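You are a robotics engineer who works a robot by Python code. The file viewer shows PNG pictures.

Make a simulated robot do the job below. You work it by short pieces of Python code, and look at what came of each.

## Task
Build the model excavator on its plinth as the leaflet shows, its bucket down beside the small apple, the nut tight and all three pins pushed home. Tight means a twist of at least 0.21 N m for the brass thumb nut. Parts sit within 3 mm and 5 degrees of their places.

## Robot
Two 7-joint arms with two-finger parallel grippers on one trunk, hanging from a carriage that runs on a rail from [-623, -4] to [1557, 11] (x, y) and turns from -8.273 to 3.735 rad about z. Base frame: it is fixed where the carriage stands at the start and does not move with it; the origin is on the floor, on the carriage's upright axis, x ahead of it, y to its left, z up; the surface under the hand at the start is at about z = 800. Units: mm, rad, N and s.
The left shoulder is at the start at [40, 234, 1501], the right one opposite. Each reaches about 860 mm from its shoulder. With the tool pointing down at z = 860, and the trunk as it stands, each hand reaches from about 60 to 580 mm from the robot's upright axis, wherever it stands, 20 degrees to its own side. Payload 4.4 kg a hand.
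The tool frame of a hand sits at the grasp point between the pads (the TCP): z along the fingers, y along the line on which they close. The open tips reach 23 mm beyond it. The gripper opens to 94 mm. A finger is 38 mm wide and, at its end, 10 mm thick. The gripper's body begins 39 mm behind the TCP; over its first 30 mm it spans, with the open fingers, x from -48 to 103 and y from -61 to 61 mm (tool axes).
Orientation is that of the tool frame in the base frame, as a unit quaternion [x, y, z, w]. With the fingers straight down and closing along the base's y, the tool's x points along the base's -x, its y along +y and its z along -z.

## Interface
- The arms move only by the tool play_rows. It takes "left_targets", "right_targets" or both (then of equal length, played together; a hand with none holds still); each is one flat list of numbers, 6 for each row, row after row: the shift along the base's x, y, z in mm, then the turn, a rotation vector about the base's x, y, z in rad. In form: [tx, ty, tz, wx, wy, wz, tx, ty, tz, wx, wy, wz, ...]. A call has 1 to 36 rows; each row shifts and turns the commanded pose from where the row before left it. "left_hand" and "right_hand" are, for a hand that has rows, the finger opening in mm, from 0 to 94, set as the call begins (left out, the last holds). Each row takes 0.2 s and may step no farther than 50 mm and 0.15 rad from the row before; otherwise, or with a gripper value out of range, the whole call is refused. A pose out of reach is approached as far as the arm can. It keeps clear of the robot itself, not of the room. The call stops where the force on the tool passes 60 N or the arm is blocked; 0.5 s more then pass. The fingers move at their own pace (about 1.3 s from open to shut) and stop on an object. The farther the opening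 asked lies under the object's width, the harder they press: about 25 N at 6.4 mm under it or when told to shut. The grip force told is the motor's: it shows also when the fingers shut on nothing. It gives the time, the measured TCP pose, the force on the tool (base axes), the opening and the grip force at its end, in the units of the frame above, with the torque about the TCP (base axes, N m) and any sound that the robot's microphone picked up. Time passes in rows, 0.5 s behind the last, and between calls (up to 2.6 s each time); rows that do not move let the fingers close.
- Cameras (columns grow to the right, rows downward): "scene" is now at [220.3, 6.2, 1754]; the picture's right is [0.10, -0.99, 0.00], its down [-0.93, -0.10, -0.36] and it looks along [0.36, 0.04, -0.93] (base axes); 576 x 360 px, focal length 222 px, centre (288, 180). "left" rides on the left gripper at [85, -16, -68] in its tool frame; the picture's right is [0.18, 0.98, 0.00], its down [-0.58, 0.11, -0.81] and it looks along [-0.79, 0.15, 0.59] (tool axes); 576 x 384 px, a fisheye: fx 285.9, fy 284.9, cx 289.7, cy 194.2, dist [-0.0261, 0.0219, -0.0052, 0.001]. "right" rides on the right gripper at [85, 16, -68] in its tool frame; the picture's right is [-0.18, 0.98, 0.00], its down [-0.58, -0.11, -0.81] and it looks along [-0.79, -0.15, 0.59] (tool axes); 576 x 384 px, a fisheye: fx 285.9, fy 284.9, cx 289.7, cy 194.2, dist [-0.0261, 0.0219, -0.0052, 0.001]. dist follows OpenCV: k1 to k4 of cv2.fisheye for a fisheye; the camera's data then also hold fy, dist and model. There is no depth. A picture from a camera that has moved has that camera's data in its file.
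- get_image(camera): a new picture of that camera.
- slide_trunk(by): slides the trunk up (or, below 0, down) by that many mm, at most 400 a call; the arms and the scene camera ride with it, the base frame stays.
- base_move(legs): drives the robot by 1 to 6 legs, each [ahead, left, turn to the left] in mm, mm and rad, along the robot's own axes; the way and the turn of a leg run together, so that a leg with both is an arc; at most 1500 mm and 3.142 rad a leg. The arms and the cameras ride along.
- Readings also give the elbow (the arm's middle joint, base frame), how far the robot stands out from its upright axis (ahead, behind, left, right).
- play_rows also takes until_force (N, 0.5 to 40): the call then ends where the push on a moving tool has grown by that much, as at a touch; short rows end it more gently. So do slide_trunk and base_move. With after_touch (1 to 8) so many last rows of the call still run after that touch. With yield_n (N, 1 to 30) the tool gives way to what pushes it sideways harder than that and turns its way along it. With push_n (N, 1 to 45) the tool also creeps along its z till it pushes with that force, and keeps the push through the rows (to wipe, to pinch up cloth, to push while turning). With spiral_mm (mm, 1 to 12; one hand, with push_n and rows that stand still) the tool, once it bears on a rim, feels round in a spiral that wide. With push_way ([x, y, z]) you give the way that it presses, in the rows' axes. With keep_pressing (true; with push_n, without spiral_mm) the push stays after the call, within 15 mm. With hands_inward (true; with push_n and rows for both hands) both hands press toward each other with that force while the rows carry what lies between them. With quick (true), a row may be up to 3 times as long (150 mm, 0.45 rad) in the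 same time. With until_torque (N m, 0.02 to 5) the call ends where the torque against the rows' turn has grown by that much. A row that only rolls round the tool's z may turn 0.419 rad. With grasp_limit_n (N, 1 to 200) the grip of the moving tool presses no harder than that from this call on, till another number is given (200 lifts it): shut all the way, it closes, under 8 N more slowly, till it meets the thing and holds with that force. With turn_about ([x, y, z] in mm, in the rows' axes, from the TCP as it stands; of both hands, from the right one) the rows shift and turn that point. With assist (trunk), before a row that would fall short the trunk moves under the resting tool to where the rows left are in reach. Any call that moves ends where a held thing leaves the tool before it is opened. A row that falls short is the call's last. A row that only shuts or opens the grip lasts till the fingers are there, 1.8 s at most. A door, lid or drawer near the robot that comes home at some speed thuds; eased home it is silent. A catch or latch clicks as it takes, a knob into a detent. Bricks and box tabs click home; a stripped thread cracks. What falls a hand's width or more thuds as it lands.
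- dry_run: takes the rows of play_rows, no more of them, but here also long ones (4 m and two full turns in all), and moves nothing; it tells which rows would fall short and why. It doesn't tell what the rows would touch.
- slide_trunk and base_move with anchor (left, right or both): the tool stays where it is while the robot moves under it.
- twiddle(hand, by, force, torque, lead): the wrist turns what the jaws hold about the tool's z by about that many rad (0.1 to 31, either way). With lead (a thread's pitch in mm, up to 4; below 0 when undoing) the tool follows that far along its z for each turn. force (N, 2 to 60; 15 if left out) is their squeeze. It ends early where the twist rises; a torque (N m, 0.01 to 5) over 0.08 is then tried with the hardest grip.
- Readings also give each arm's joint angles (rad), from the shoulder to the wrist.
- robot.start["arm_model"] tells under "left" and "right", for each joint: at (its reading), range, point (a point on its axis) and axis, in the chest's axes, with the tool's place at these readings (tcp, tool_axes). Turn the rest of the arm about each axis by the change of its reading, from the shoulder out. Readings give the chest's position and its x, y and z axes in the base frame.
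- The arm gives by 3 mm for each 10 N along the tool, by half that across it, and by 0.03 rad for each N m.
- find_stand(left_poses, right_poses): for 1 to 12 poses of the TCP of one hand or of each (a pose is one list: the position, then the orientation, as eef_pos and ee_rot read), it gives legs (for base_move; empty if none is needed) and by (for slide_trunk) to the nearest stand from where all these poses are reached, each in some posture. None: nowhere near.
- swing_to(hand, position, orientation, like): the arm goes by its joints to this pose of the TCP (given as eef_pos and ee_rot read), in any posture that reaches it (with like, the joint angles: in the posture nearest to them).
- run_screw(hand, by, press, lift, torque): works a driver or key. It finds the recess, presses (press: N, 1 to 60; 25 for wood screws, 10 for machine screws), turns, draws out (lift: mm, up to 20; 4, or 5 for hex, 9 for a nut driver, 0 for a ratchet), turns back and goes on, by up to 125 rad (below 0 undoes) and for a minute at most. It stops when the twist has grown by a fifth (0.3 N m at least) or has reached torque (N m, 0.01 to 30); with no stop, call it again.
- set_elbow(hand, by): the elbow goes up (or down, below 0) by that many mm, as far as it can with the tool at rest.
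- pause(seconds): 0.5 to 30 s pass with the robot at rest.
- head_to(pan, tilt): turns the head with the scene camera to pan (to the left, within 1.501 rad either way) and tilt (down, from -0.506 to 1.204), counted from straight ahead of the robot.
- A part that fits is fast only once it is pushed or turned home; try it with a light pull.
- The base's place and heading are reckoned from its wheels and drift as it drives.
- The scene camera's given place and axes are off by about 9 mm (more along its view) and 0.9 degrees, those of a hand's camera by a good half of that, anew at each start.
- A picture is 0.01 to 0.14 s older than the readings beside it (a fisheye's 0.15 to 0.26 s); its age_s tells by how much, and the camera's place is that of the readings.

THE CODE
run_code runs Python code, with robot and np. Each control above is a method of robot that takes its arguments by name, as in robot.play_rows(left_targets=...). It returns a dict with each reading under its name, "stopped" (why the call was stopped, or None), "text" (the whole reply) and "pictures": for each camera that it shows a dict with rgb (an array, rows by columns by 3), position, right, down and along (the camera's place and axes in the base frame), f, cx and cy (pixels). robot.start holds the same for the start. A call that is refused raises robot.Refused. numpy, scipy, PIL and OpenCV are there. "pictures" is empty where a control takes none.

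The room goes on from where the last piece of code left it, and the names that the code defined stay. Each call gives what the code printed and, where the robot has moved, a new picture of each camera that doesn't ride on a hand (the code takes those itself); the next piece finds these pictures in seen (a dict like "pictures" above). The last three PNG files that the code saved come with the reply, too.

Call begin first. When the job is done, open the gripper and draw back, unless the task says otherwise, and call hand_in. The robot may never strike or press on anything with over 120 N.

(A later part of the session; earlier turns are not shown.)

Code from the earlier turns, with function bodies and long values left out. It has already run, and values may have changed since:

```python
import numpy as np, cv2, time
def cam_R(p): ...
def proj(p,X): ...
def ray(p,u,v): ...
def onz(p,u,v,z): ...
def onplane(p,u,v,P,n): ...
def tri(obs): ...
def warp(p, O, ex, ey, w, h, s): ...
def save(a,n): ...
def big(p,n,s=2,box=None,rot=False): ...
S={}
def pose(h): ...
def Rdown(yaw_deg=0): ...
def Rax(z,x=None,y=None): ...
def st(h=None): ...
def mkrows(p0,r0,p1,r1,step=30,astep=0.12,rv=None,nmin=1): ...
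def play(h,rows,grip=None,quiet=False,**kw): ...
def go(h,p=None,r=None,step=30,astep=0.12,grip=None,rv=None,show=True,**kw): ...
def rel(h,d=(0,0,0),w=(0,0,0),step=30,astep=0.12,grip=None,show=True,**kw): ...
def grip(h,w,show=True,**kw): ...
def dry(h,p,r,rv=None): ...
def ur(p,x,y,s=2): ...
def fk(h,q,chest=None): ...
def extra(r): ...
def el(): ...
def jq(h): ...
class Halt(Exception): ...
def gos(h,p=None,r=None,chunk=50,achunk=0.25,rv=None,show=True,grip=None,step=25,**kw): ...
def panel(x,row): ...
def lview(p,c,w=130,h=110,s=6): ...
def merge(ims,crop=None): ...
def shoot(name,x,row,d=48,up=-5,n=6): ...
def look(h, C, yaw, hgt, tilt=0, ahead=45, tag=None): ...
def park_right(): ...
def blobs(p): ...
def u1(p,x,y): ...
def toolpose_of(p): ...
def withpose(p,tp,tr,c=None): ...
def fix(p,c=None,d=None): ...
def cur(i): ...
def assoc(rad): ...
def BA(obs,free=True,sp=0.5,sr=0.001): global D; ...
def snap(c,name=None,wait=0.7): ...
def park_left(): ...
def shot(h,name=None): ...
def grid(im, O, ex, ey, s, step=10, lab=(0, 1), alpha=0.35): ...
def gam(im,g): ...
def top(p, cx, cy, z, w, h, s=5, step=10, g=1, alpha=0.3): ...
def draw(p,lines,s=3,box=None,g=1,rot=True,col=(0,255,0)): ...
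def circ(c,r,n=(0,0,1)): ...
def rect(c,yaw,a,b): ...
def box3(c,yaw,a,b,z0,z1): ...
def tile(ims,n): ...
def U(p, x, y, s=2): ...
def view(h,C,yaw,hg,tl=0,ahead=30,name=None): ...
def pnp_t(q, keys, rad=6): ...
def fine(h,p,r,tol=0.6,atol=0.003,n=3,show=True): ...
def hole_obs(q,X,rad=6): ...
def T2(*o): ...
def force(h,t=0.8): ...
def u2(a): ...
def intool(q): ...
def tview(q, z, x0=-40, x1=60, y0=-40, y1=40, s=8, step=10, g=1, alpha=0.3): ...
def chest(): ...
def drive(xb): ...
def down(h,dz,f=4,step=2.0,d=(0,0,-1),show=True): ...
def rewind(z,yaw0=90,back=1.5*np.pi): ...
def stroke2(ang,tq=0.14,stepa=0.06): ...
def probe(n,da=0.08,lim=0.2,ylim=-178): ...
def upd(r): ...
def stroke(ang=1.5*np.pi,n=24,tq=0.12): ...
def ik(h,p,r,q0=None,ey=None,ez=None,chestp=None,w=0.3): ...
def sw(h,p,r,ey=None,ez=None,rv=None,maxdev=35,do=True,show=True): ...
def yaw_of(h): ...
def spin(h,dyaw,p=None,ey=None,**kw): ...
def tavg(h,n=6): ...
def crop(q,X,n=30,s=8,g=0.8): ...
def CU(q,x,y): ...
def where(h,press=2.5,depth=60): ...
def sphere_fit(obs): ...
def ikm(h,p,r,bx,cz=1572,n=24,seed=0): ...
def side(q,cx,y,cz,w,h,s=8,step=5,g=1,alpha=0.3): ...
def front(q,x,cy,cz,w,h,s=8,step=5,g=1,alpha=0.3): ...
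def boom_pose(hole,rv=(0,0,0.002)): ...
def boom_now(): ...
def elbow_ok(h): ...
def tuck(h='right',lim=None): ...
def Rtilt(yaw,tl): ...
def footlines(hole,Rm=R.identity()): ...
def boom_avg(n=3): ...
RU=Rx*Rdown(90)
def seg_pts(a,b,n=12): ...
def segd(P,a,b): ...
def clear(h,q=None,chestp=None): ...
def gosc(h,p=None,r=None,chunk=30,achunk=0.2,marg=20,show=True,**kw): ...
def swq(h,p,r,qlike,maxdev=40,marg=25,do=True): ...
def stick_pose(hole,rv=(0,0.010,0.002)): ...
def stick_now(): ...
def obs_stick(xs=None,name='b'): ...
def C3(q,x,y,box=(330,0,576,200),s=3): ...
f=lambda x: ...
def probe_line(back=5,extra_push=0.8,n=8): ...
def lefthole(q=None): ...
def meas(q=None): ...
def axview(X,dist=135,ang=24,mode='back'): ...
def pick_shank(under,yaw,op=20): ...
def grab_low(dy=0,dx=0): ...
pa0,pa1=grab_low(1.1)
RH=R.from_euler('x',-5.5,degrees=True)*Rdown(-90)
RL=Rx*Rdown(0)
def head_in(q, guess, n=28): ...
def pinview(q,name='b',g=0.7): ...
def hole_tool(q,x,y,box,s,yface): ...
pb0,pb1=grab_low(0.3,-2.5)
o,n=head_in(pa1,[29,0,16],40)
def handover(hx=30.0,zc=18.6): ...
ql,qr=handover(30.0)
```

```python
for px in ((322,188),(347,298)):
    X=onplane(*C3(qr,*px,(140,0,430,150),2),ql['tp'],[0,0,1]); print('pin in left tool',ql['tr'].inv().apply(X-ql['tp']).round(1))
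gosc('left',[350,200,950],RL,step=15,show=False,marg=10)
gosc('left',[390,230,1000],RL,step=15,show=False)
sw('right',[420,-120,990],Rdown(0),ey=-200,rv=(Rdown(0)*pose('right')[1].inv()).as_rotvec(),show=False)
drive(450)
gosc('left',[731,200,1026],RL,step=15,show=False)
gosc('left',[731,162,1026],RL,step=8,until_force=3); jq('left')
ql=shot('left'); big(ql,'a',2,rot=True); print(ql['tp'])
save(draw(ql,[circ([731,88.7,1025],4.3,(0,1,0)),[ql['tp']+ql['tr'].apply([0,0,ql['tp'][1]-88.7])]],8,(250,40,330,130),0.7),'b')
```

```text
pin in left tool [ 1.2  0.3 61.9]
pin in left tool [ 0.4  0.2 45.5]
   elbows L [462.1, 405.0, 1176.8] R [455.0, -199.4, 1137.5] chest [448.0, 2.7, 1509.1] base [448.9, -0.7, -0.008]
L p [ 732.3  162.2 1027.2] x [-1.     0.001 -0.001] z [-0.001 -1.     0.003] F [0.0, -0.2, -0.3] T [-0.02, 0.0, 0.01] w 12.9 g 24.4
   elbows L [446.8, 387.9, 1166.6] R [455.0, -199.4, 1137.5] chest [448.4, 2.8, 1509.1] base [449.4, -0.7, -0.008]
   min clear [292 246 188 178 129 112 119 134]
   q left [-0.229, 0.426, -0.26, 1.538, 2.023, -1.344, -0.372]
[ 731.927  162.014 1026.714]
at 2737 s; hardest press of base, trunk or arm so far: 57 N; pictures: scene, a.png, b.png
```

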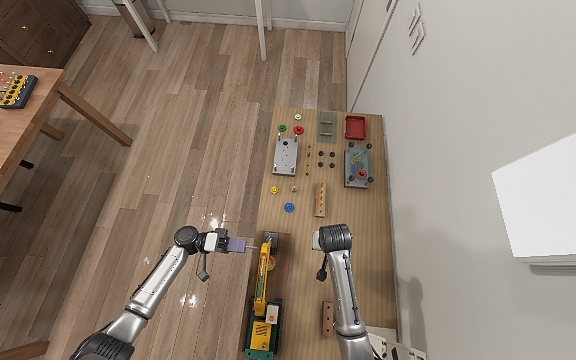

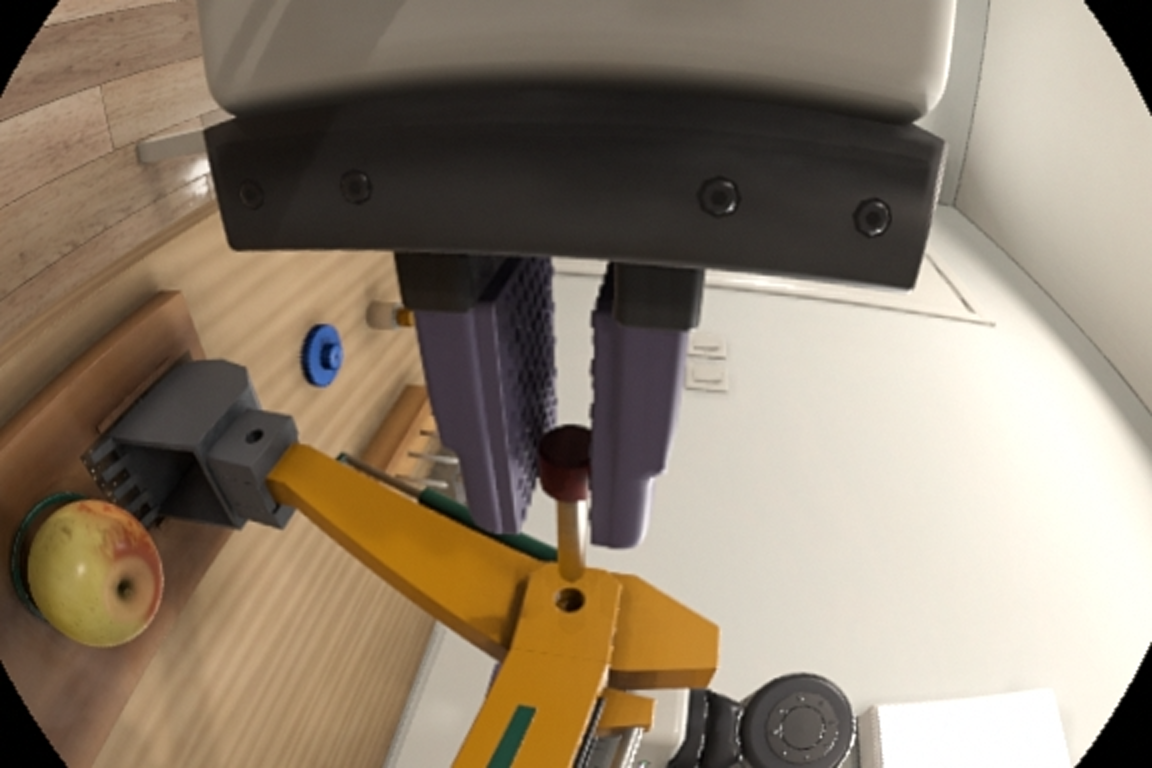

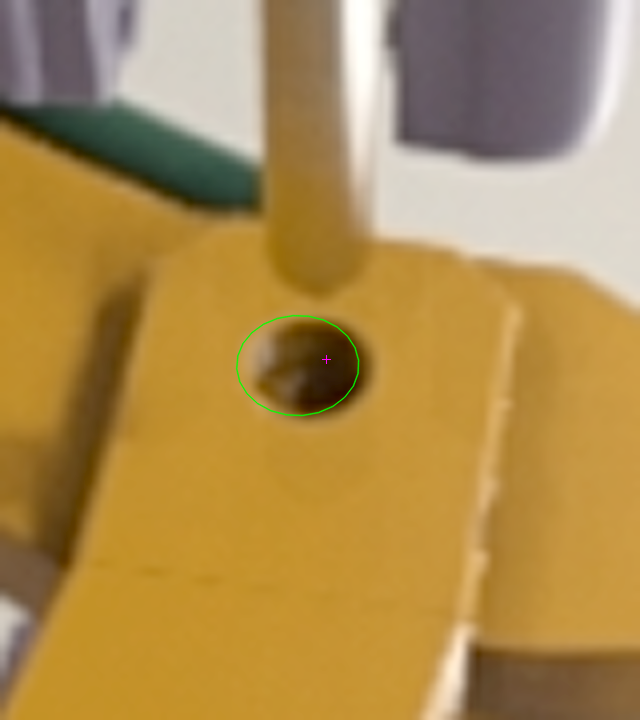

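```python
print(hole_tool(ql,309,368,(250,40,330,130),8,88.7))
ims=[]
for yt in (140,126,116):
    s=down('left',pose('left')[0][1]-yt,f=2.5,step=0.8,d=(0,-1,0))
    q=shot('left'); ims.append(draw(q,[],5,(230,30,340,180),0.7)); print(q['tp'],tavg('left',3)[0].round(1))
    if s: break
save(tile(ims,3),'a')
```

```text
(array([ 730.8,   88.7, 1025.9]), array([ 1. ,  1.1, 73.3]))
  down free [731.4, 140.5, 1027.0] F [-0.9  0.4  0.3] T [0.   0.   0.03] w 12.9  
[ 731.612  140.094 1027.374] [ 0.3  0.1 -0.7]
  down STOP [729.8, 140.0, 1026.7] F [ 1.1 -0.6  0.7] T [-0.08 -0.01  0.01] w 12.9  
[ 729.925  139.35  1027.694] [-0.6  0.6  0.5]
at 2750 s; hardest press of base, trunk or arm so far: 57 N; pictures: scene, a.png
```

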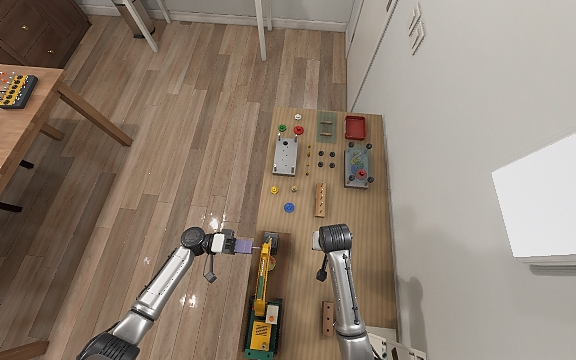

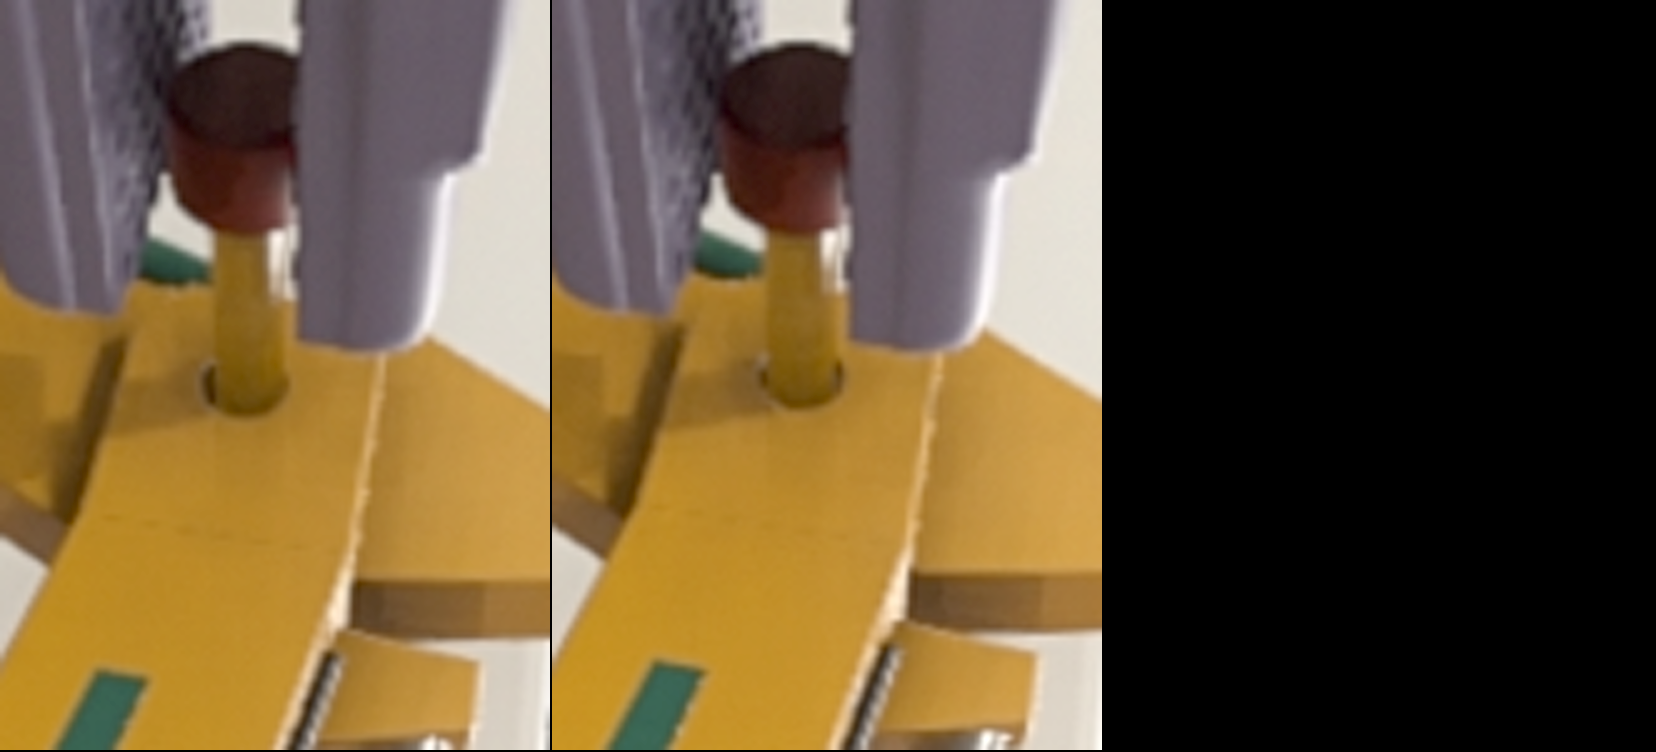

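```python
rel('left',[0.4,0,1.0],show=False); print(tavg('left',4)[0].round(1),pose('left')[0])
ims=[]
for yt in (130,116):
    s=down('left',pose('left')[0][1]-yt,f=2.8,step=0.7,d=(0,-1,0))
    q=shot('left'); ims.append(draw(q,[],5,(230,30,340,180),0.7)); print(q['tp'],tavg('left',3)[0].round(1))
    if s: break
save(tile(ims,3),'a'); big(q,'b',2,rot=True)
```

```text
[-0.3 -0.4  0.4] [ 731.2  141.  1027.7]
  down free [730.1, 128.4, 1026.9] F [-0.4 -0.3  0.1] T [0.   0.03 0.03] w 12.9  
[ 730.15   127.762 1027.165] [-0.1  0.3 -0.1]
  down STOP [730.6, 118.7, 1027.7] F [-0.3  0.3 -0.2] T [-0.03  0.01 -0.02] w 12.9  
[ 730.923  118.476 1027.975] [ 0.2 -0.3 -0.3]
at 2766 s; hardest press of base, trunk or arm so far: 57 N; pictures: scene, a.png, b.png
```

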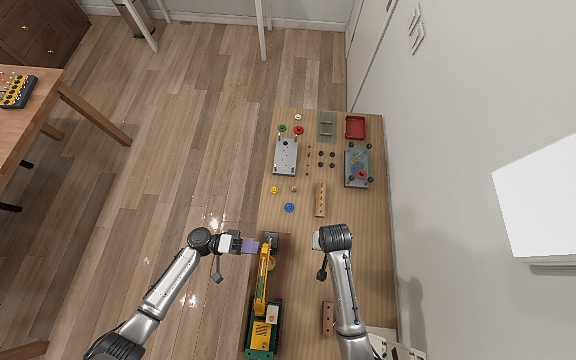

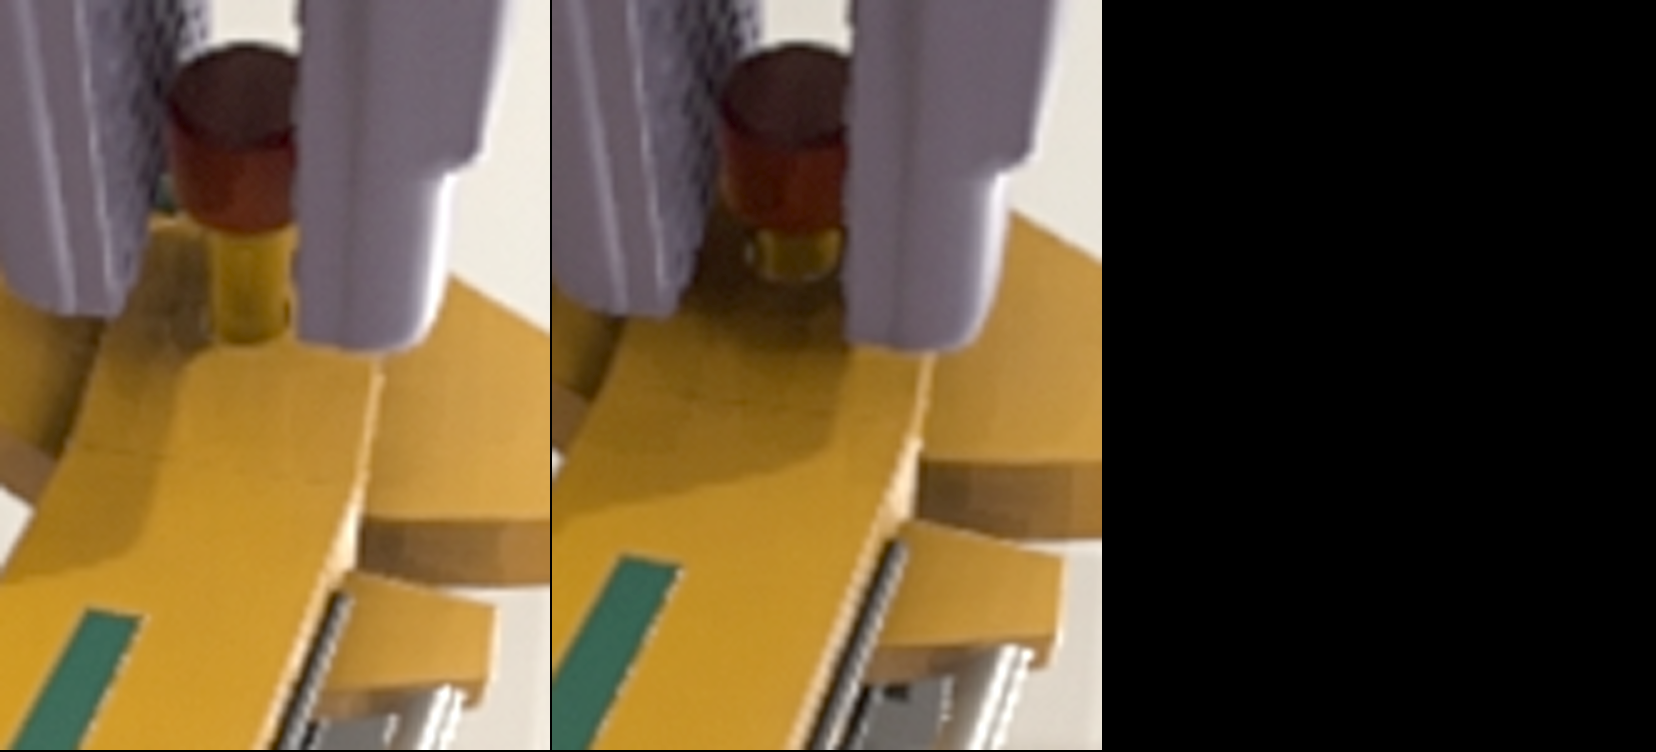

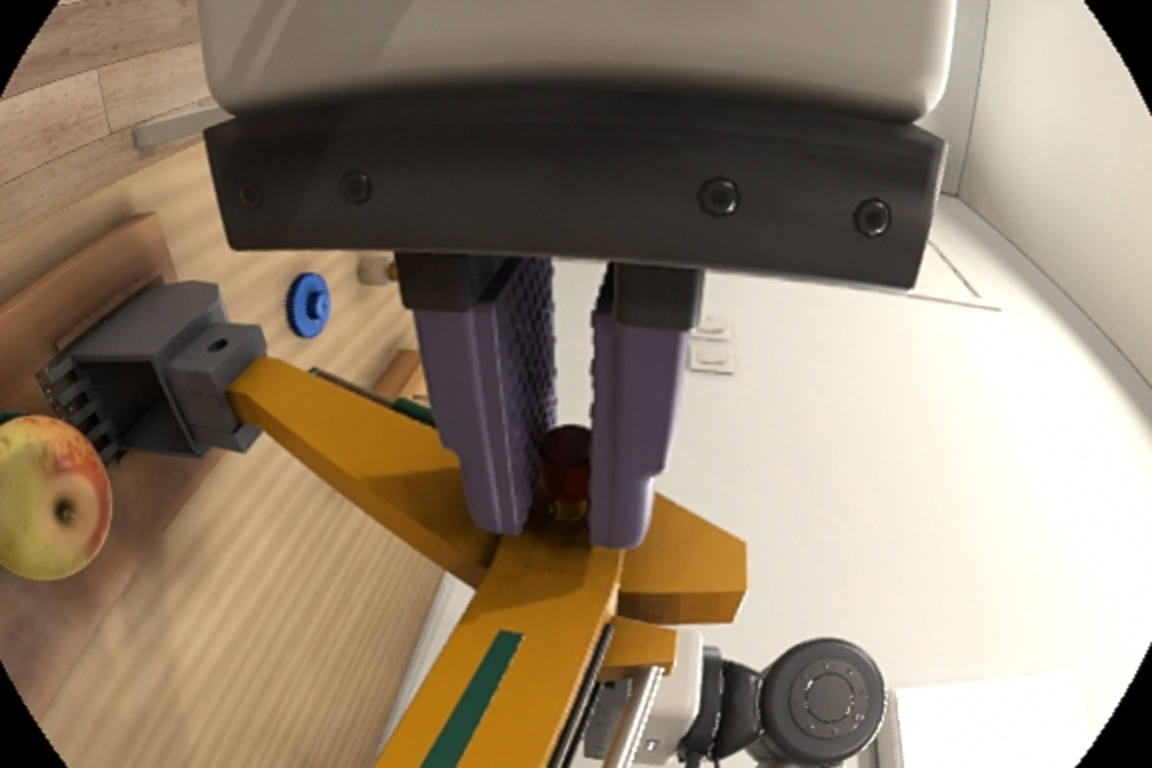

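```python
pinview(q,'b',0.5)
sw('right',[735,-70,1020],Rtilt(90,-30),ey=-200,rv=(Rtilt(90,-30)*pose('right')[1].inv()).as_rotvec()); jq('right')
qr=shot('right'); big(qr,'a',2,rot=True)
save(tile([side(qr,731,62,1026,50,40,s=14,g=0.7),crop(qr,[731,62,1026],25,11)],2),'c')
```

```text
sw q [-0.28 -0.07 -0.19  1.99  0.4  -1.63 -1.37] elbow [ 412. -201. 1142.] err 0.0 0.0 dev 6.0 sink 0.0 min ey -201.0
R p [ 735.1  -71.  1020.7] x [-0.003 -0.867 -0.499] z [-0.001  0.499 -0.867] F [-0.7, 0.2, 0.2] T [0.0, 0.03, 0.04] w 26.0 g 0.1
   elbows L [443.7, 361.7, 1159.2] R [415.8, -216.6, 1139.6] chest [448.4, 2.7, 1509.2] base [449.4, -0.7, -0.008]
   q right [-0.271, -0.017, -0.23, 1.986, 0.435, -1.609, -1.321]
at 2770 s; hardest press of base, trunk or arm so far: 57 N; pictures: scene, b.png, a.png, c.png
```

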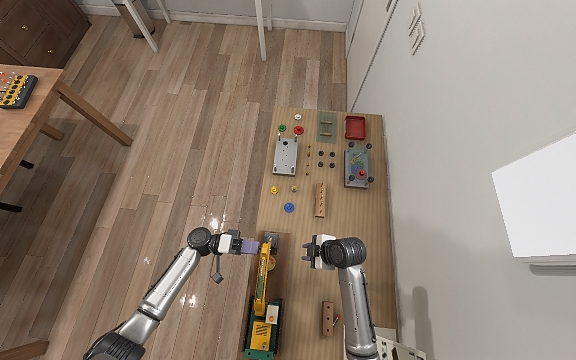

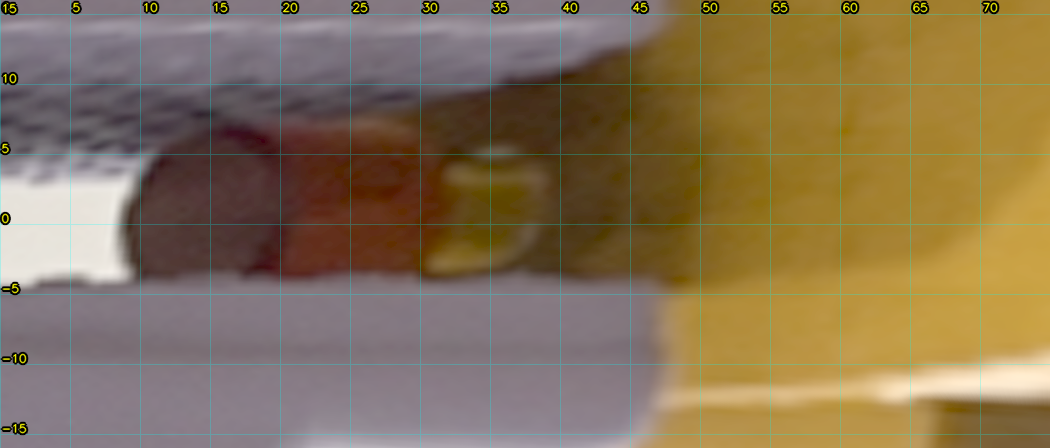

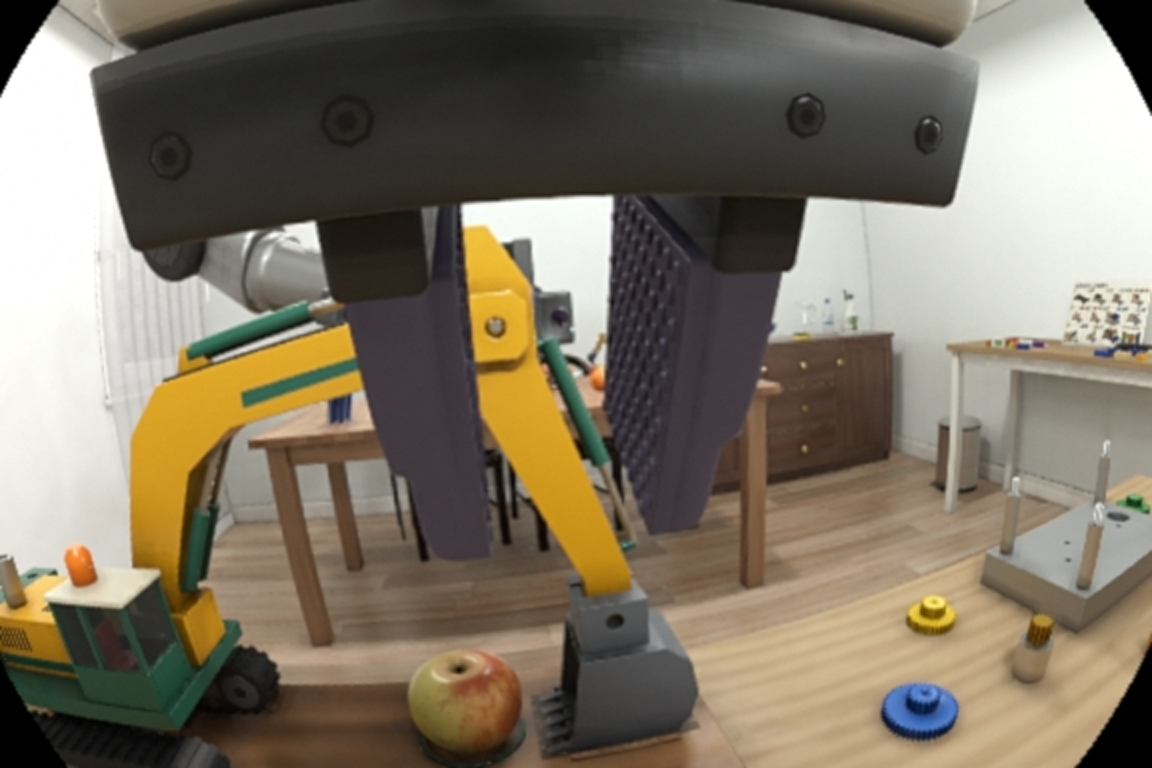

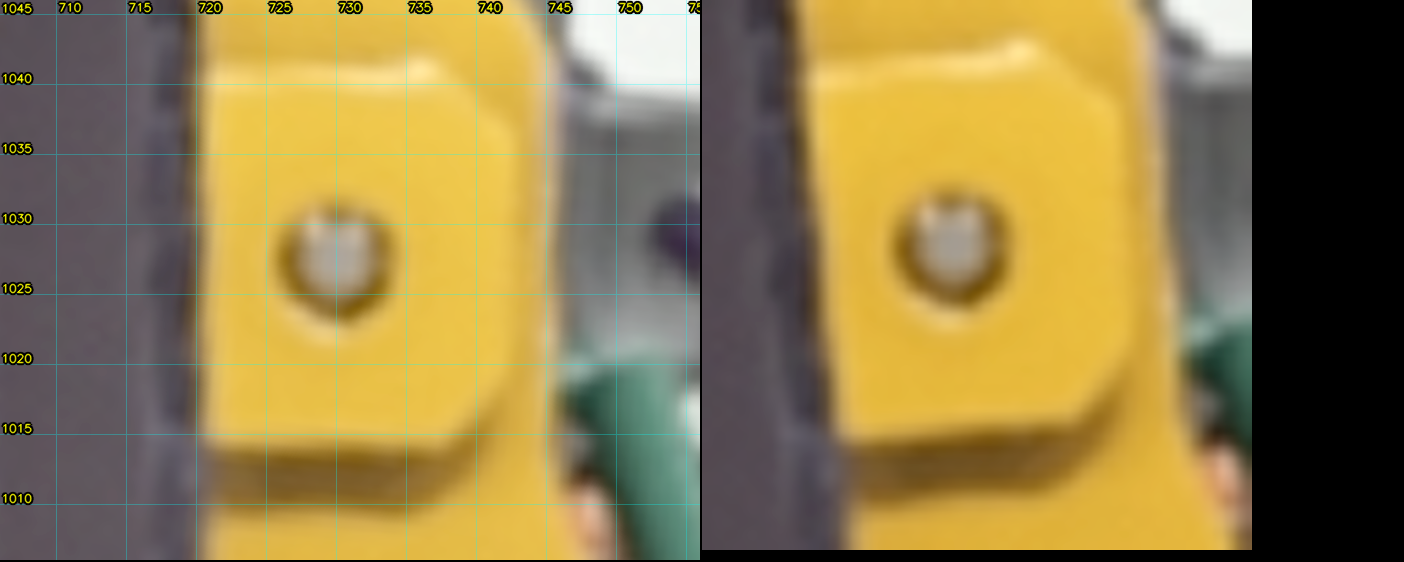

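```python
RB=Rtilt(90,-35)
print((RB.apply([-19,0,22.3])).round(1),RB.apply([-48,0,-45]).round(1))
grip('right',0,grasp_limit_n=10,show=False)
sw('right',[708,-5,1032],RB,ey=-185); jq('right'); print(clear('right'))
s=down('right',30,f=2.5,step=2,d=(0,1,0))
if not s: s=down('right',12,f=2.5,step=0.8,d=(0,1,0))
el(); print(S['left_force'])
q=shot('left'); pinview(q,'b',0.5); big(q,'a',2,rot=True)
```

```text
[ 0.  28.4 -7.4] [-0.  13.5 64.4]
  sw q [-0.33 -0.1  -0.33  2.01  0.39 -1.55 -1.28] elbow [ 393. -185. 1148.] err 0.0 0.0 dev 1.0 sink 0.0 min ey -218.0
R p [ 708.6   -6.4 1031.3] x [-0.002 -0.819 -0.573] z [-0.001  0.573 -0.819] F [0.7, -0.1, 0.1] T [0.01, -0.01, -0.02] w 0.0 g 19.0
   elbows L [442.5, 363.4, 1159.8] R [397.5, -191.0, 1146.6] chest [448.4, 2.6, 1508.8] base [449.4, -0.7, -0.008]
   q right [-0.325, -0.079, -0.347, 2.004, 0.403, -1.539, -1.26]
[247 203 143 133  93  74  65 125]
  down free [708.9, 25.6, 1031.2] F [-0.4  0.2 -0.7] T [-0.01  0.01  0.01] w 0.0  
  down free [709.8, 36.9, 1031.7] F [-0.7  0.1  0.3] T [ 0.02 -0.03  0.  ] w 0.0  
   elbows L [442.5, 363.4, 1159.8] R [402.7, -171.8, 1148.3] chest [448.4, 2.7, 1508.8] base [449.4, -0.7, -0.008]
[-0.4, -0.5, -1.4]
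at 2781 s; hardest press of base, trunk or arm so far: 57 N; pictures: scene, b.png, a.png
```

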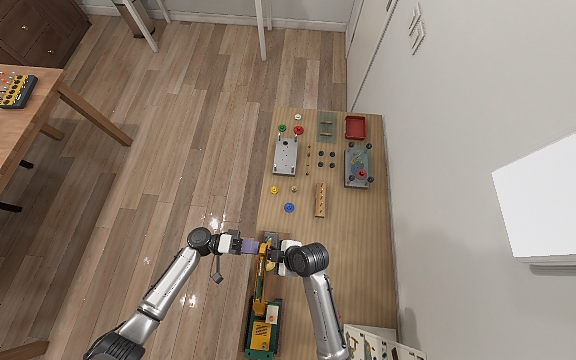

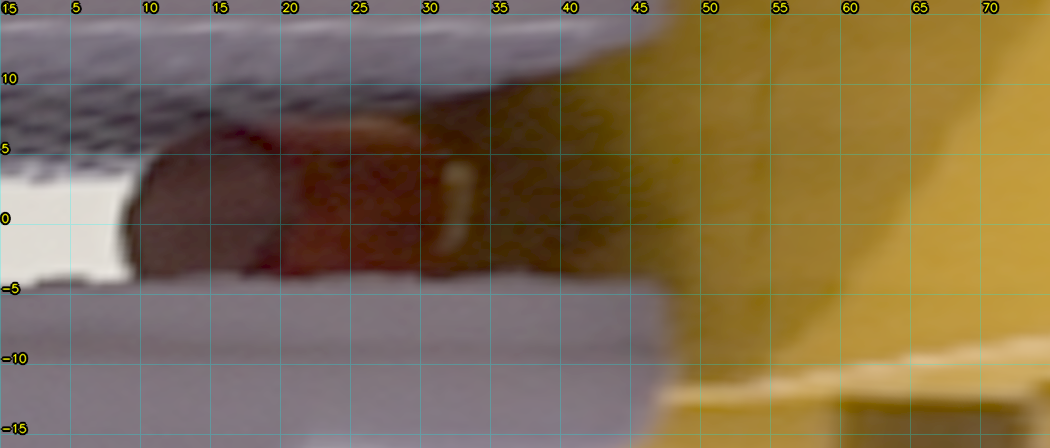

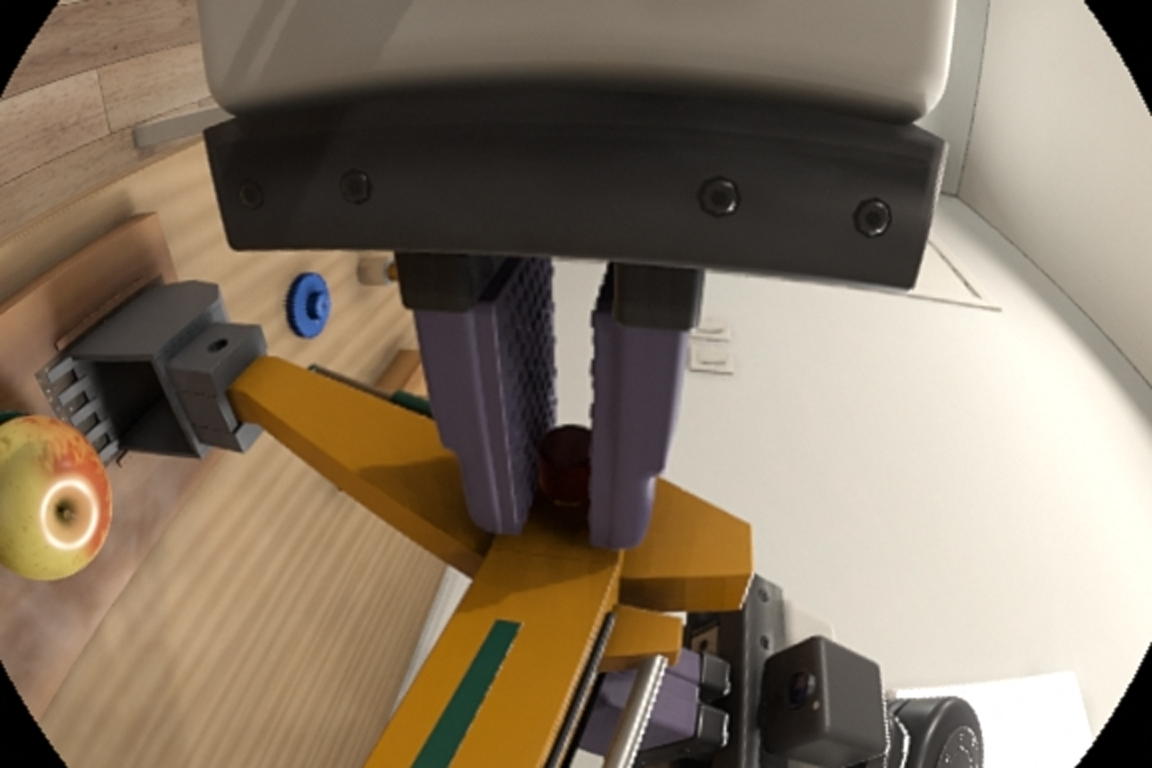

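```python
import inspect
print(st('left') if 'st' in globals() else '')
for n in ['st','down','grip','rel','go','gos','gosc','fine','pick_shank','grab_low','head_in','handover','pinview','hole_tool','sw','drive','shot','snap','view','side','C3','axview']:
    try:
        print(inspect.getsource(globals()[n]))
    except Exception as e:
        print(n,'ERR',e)
```

```text
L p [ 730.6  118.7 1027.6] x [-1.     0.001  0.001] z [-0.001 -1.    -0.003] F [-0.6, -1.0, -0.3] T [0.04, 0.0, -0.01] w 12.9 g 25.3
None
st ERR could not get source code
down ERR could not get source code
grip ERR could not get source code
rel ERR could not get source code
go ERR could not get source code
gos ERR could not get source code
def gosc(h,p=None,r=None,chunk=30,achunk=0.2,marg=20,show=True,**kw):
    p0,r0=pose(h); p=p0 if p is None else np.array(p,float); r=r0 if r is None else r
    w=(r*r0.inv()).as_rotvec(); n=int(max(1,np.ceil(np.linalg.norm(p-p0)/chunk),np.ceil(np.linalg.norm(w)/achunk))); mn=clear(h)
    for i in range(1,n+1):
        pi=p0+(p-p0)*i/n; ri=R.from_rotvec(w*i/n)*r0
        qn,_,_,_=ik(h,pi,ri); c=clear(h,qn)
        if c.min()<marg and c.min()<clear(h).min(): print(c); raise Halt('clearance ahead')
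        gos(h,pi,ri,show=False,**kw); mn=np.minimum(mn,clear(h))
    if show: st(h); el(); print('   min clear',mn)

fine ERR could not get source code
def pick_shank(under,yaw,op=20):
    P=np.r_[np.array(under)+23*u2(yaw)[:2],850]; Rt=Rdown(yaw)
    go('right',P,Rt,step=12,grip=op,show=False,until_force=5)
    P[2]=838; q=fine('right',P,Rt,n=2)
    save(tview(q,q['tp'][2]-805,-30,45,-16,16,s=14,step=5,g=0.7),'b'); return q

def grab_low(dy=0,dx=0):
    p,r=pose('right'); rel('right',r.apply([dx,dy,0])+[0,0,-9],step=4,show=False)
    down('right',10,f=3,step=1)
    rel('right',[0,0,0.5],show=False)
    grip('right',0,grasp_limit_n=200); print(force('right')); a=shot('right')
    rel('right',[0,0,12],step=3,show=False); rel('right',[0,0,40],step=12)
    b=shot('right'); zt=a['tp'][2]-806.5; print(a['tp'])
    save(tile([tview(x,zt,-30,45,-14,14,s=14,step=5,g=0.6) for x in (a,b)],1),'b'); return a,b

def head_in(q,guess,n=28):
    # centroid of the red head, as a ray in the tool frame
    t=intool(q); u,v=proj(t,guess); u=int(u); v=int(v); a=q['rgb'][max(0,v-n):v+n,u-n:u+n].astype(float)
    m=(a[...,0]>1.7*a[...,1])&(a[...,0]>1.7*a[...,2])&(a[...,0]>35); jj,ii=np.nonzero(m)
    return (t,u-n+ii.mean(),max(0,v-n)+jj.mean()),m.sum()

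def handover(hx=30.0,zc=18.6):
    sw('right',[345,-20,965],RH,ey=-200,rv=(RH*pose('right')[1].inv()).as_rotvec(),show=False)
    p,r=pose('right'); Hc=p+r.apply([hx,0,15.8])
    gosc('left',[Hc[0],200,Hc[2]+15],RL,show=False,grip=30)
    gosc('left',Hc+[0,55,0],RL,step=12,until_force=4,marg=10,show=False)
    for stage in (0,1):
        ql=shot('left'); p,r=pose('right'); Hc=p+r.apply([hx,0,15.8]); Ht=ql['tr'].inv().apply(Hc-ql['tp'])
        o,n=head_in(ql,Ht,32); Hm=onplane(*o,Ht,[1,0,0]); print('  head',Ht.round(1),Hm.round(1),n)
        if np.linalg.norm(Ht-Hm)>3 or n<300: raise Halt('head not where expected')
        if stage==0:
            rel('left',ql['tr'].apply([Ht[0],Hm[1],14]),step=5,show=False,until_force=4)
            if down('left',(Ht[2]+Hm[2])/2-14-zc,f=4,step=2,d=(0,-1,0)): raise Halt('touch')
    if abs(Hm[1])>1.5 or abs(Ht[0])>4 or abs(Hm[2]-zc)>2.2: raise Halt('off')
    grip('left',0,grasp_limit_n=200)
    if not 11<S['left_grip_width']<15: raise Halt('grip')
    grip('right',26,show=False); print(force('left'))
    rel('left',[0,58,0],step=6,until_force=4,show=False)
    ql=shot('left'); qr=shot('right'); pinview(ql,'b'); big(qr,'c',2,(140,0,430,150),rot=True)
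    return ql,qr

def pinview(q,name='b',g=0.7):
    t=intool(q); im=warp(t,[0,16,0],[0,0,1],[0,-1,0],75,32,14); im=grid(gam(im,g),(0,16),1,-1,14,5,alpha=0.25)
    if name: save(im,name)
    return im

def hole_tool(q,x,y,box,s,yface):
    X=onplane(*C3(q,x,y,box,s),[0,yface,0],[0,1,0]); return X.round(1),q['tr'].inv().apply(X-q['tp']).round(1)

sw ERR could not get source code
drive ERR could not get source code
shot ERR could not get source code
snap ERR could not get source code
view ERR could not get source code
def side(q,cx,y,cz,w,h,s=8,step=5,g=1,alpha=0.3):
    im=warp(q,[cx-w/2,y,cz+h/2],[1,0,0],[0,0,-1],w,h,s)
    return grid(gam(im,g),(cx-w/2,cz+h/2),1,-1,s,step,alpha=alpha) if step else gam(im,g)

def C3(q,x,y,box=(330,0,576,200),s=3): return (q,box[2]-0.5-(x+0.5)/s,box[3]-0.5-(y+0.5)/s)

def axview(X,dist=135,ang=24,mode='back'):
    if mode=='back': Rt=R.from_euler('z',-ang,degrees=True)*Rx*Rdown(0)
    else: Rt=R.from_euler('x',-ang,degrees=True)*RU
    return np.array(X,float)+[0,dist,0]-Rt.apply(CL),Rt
at 2781 s; hardest press of base, trunk or arm so far: 57 N; pictures: none, as the robot has not moved
```

```python
ql=shot('left'); qr=shot('right')
pinview(ql,'a'); big(ql,'b',2); big(qr,'c',2)
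st('right')
```

```text
R p [ 709.8   36.9 1031.6] x [-0.003 -0.819 -0.573] z [-0.004  0.573 -0.819] F [0.3, -0.1, -0.3] T [0.01, -0.02, -0.02] w 0.0 g 19.8
at 2782 s; hardest press of base, trunk or arm so far: 57 N; pictures: scene, a.png, b.png, c.png
```

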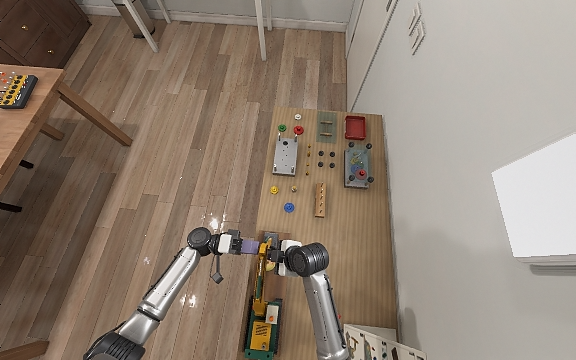

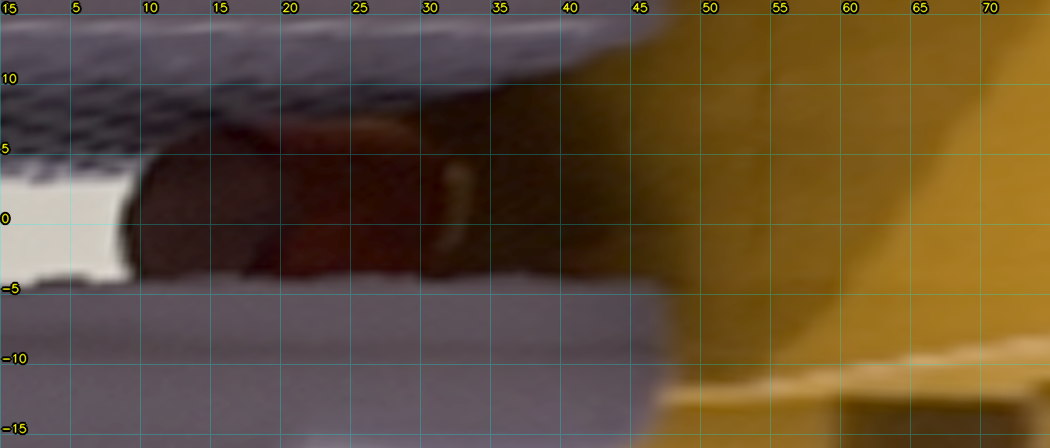

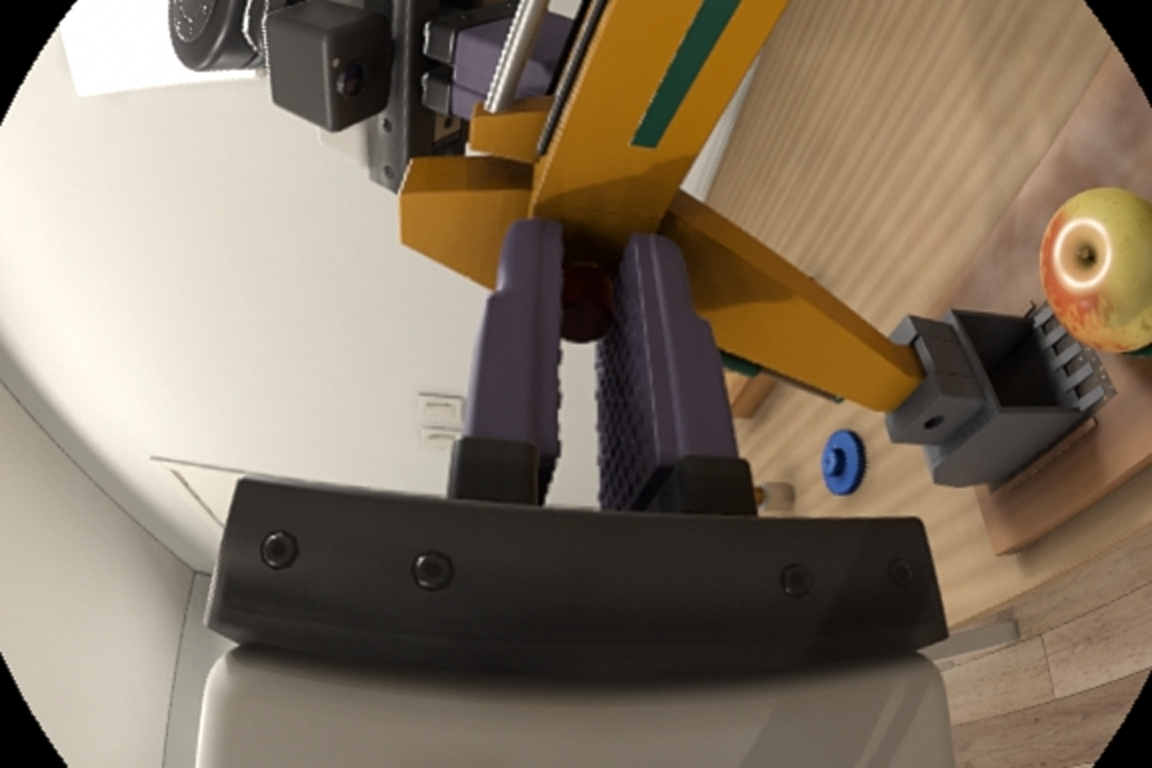

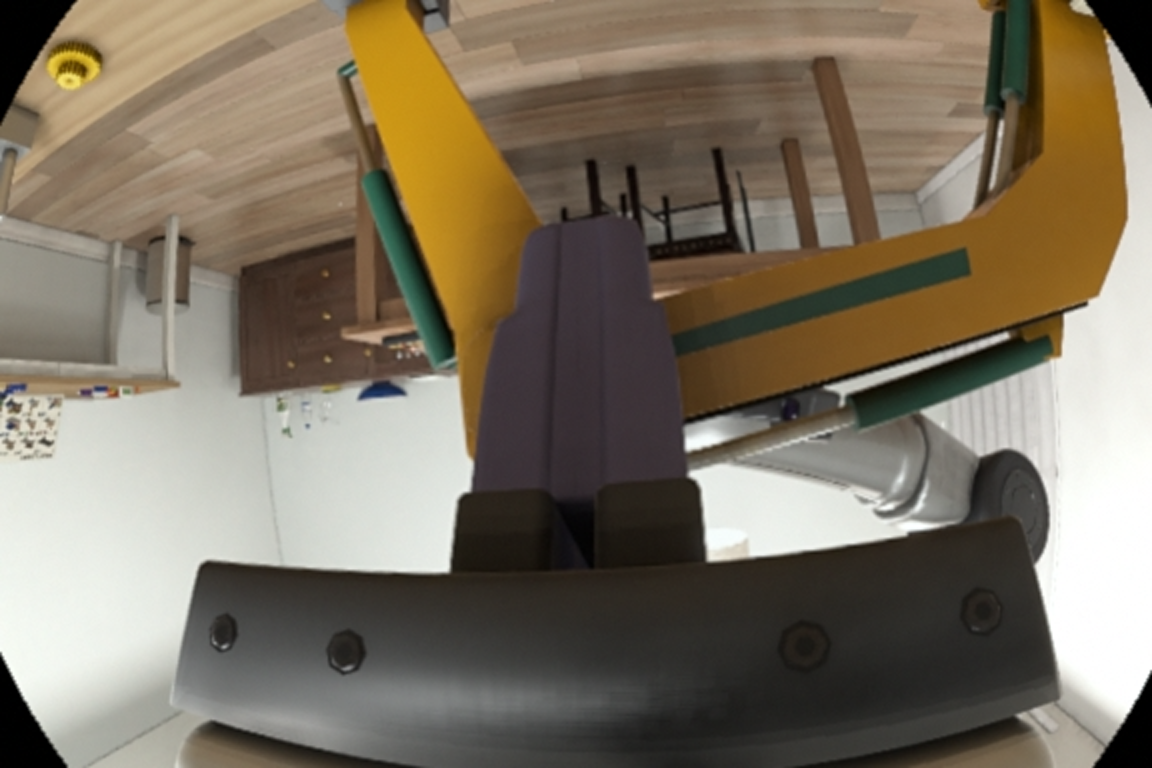

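```python
print(force('left'),force('right'))
r=down('left',5,f=3.5,step=0.7,d=(0,-1,0)); print(r)
print(force('left'),force('right'))
ql=shot('left'); qr=shot('right')
pinview(ql,'a',g=0.5); big(ql,'b',2); big(qr,'c',2)
st('right')
```

```text
(array([-0.3,  0.6, -0.3]), array([ 0.03, -0.01,  0.01])) (array([ 0.3,  0.1, -0.3]), array([ 0.  ,  0.01, -0.03]))
  down free [731.2, 115.2, 1027.3] F [-0.2  2.5 -0.4] T [ 0.    0.01 -0.01] w 12.9  
False
(array([-0.4,  1.6, -0.7]), array([ 0.03, -0.01, -0.03])) (array([ 0.2, -1.7, -0.1]), array([-0.03, -0.02, -0.03]))
R p [ 709.8   36.5 1031.7] x [-0.003 -0.819 -0.573] z [-0.004  0.573 -0.819] F [-0.2, -1.9, 0.2] T [-0.01, 0.01, 0.0] w 0.0 g 19.8
at 2789 s; hardest press of base, trunk or arm so far: 57 N; pictures: scene, a.png, b.png, c.png
```

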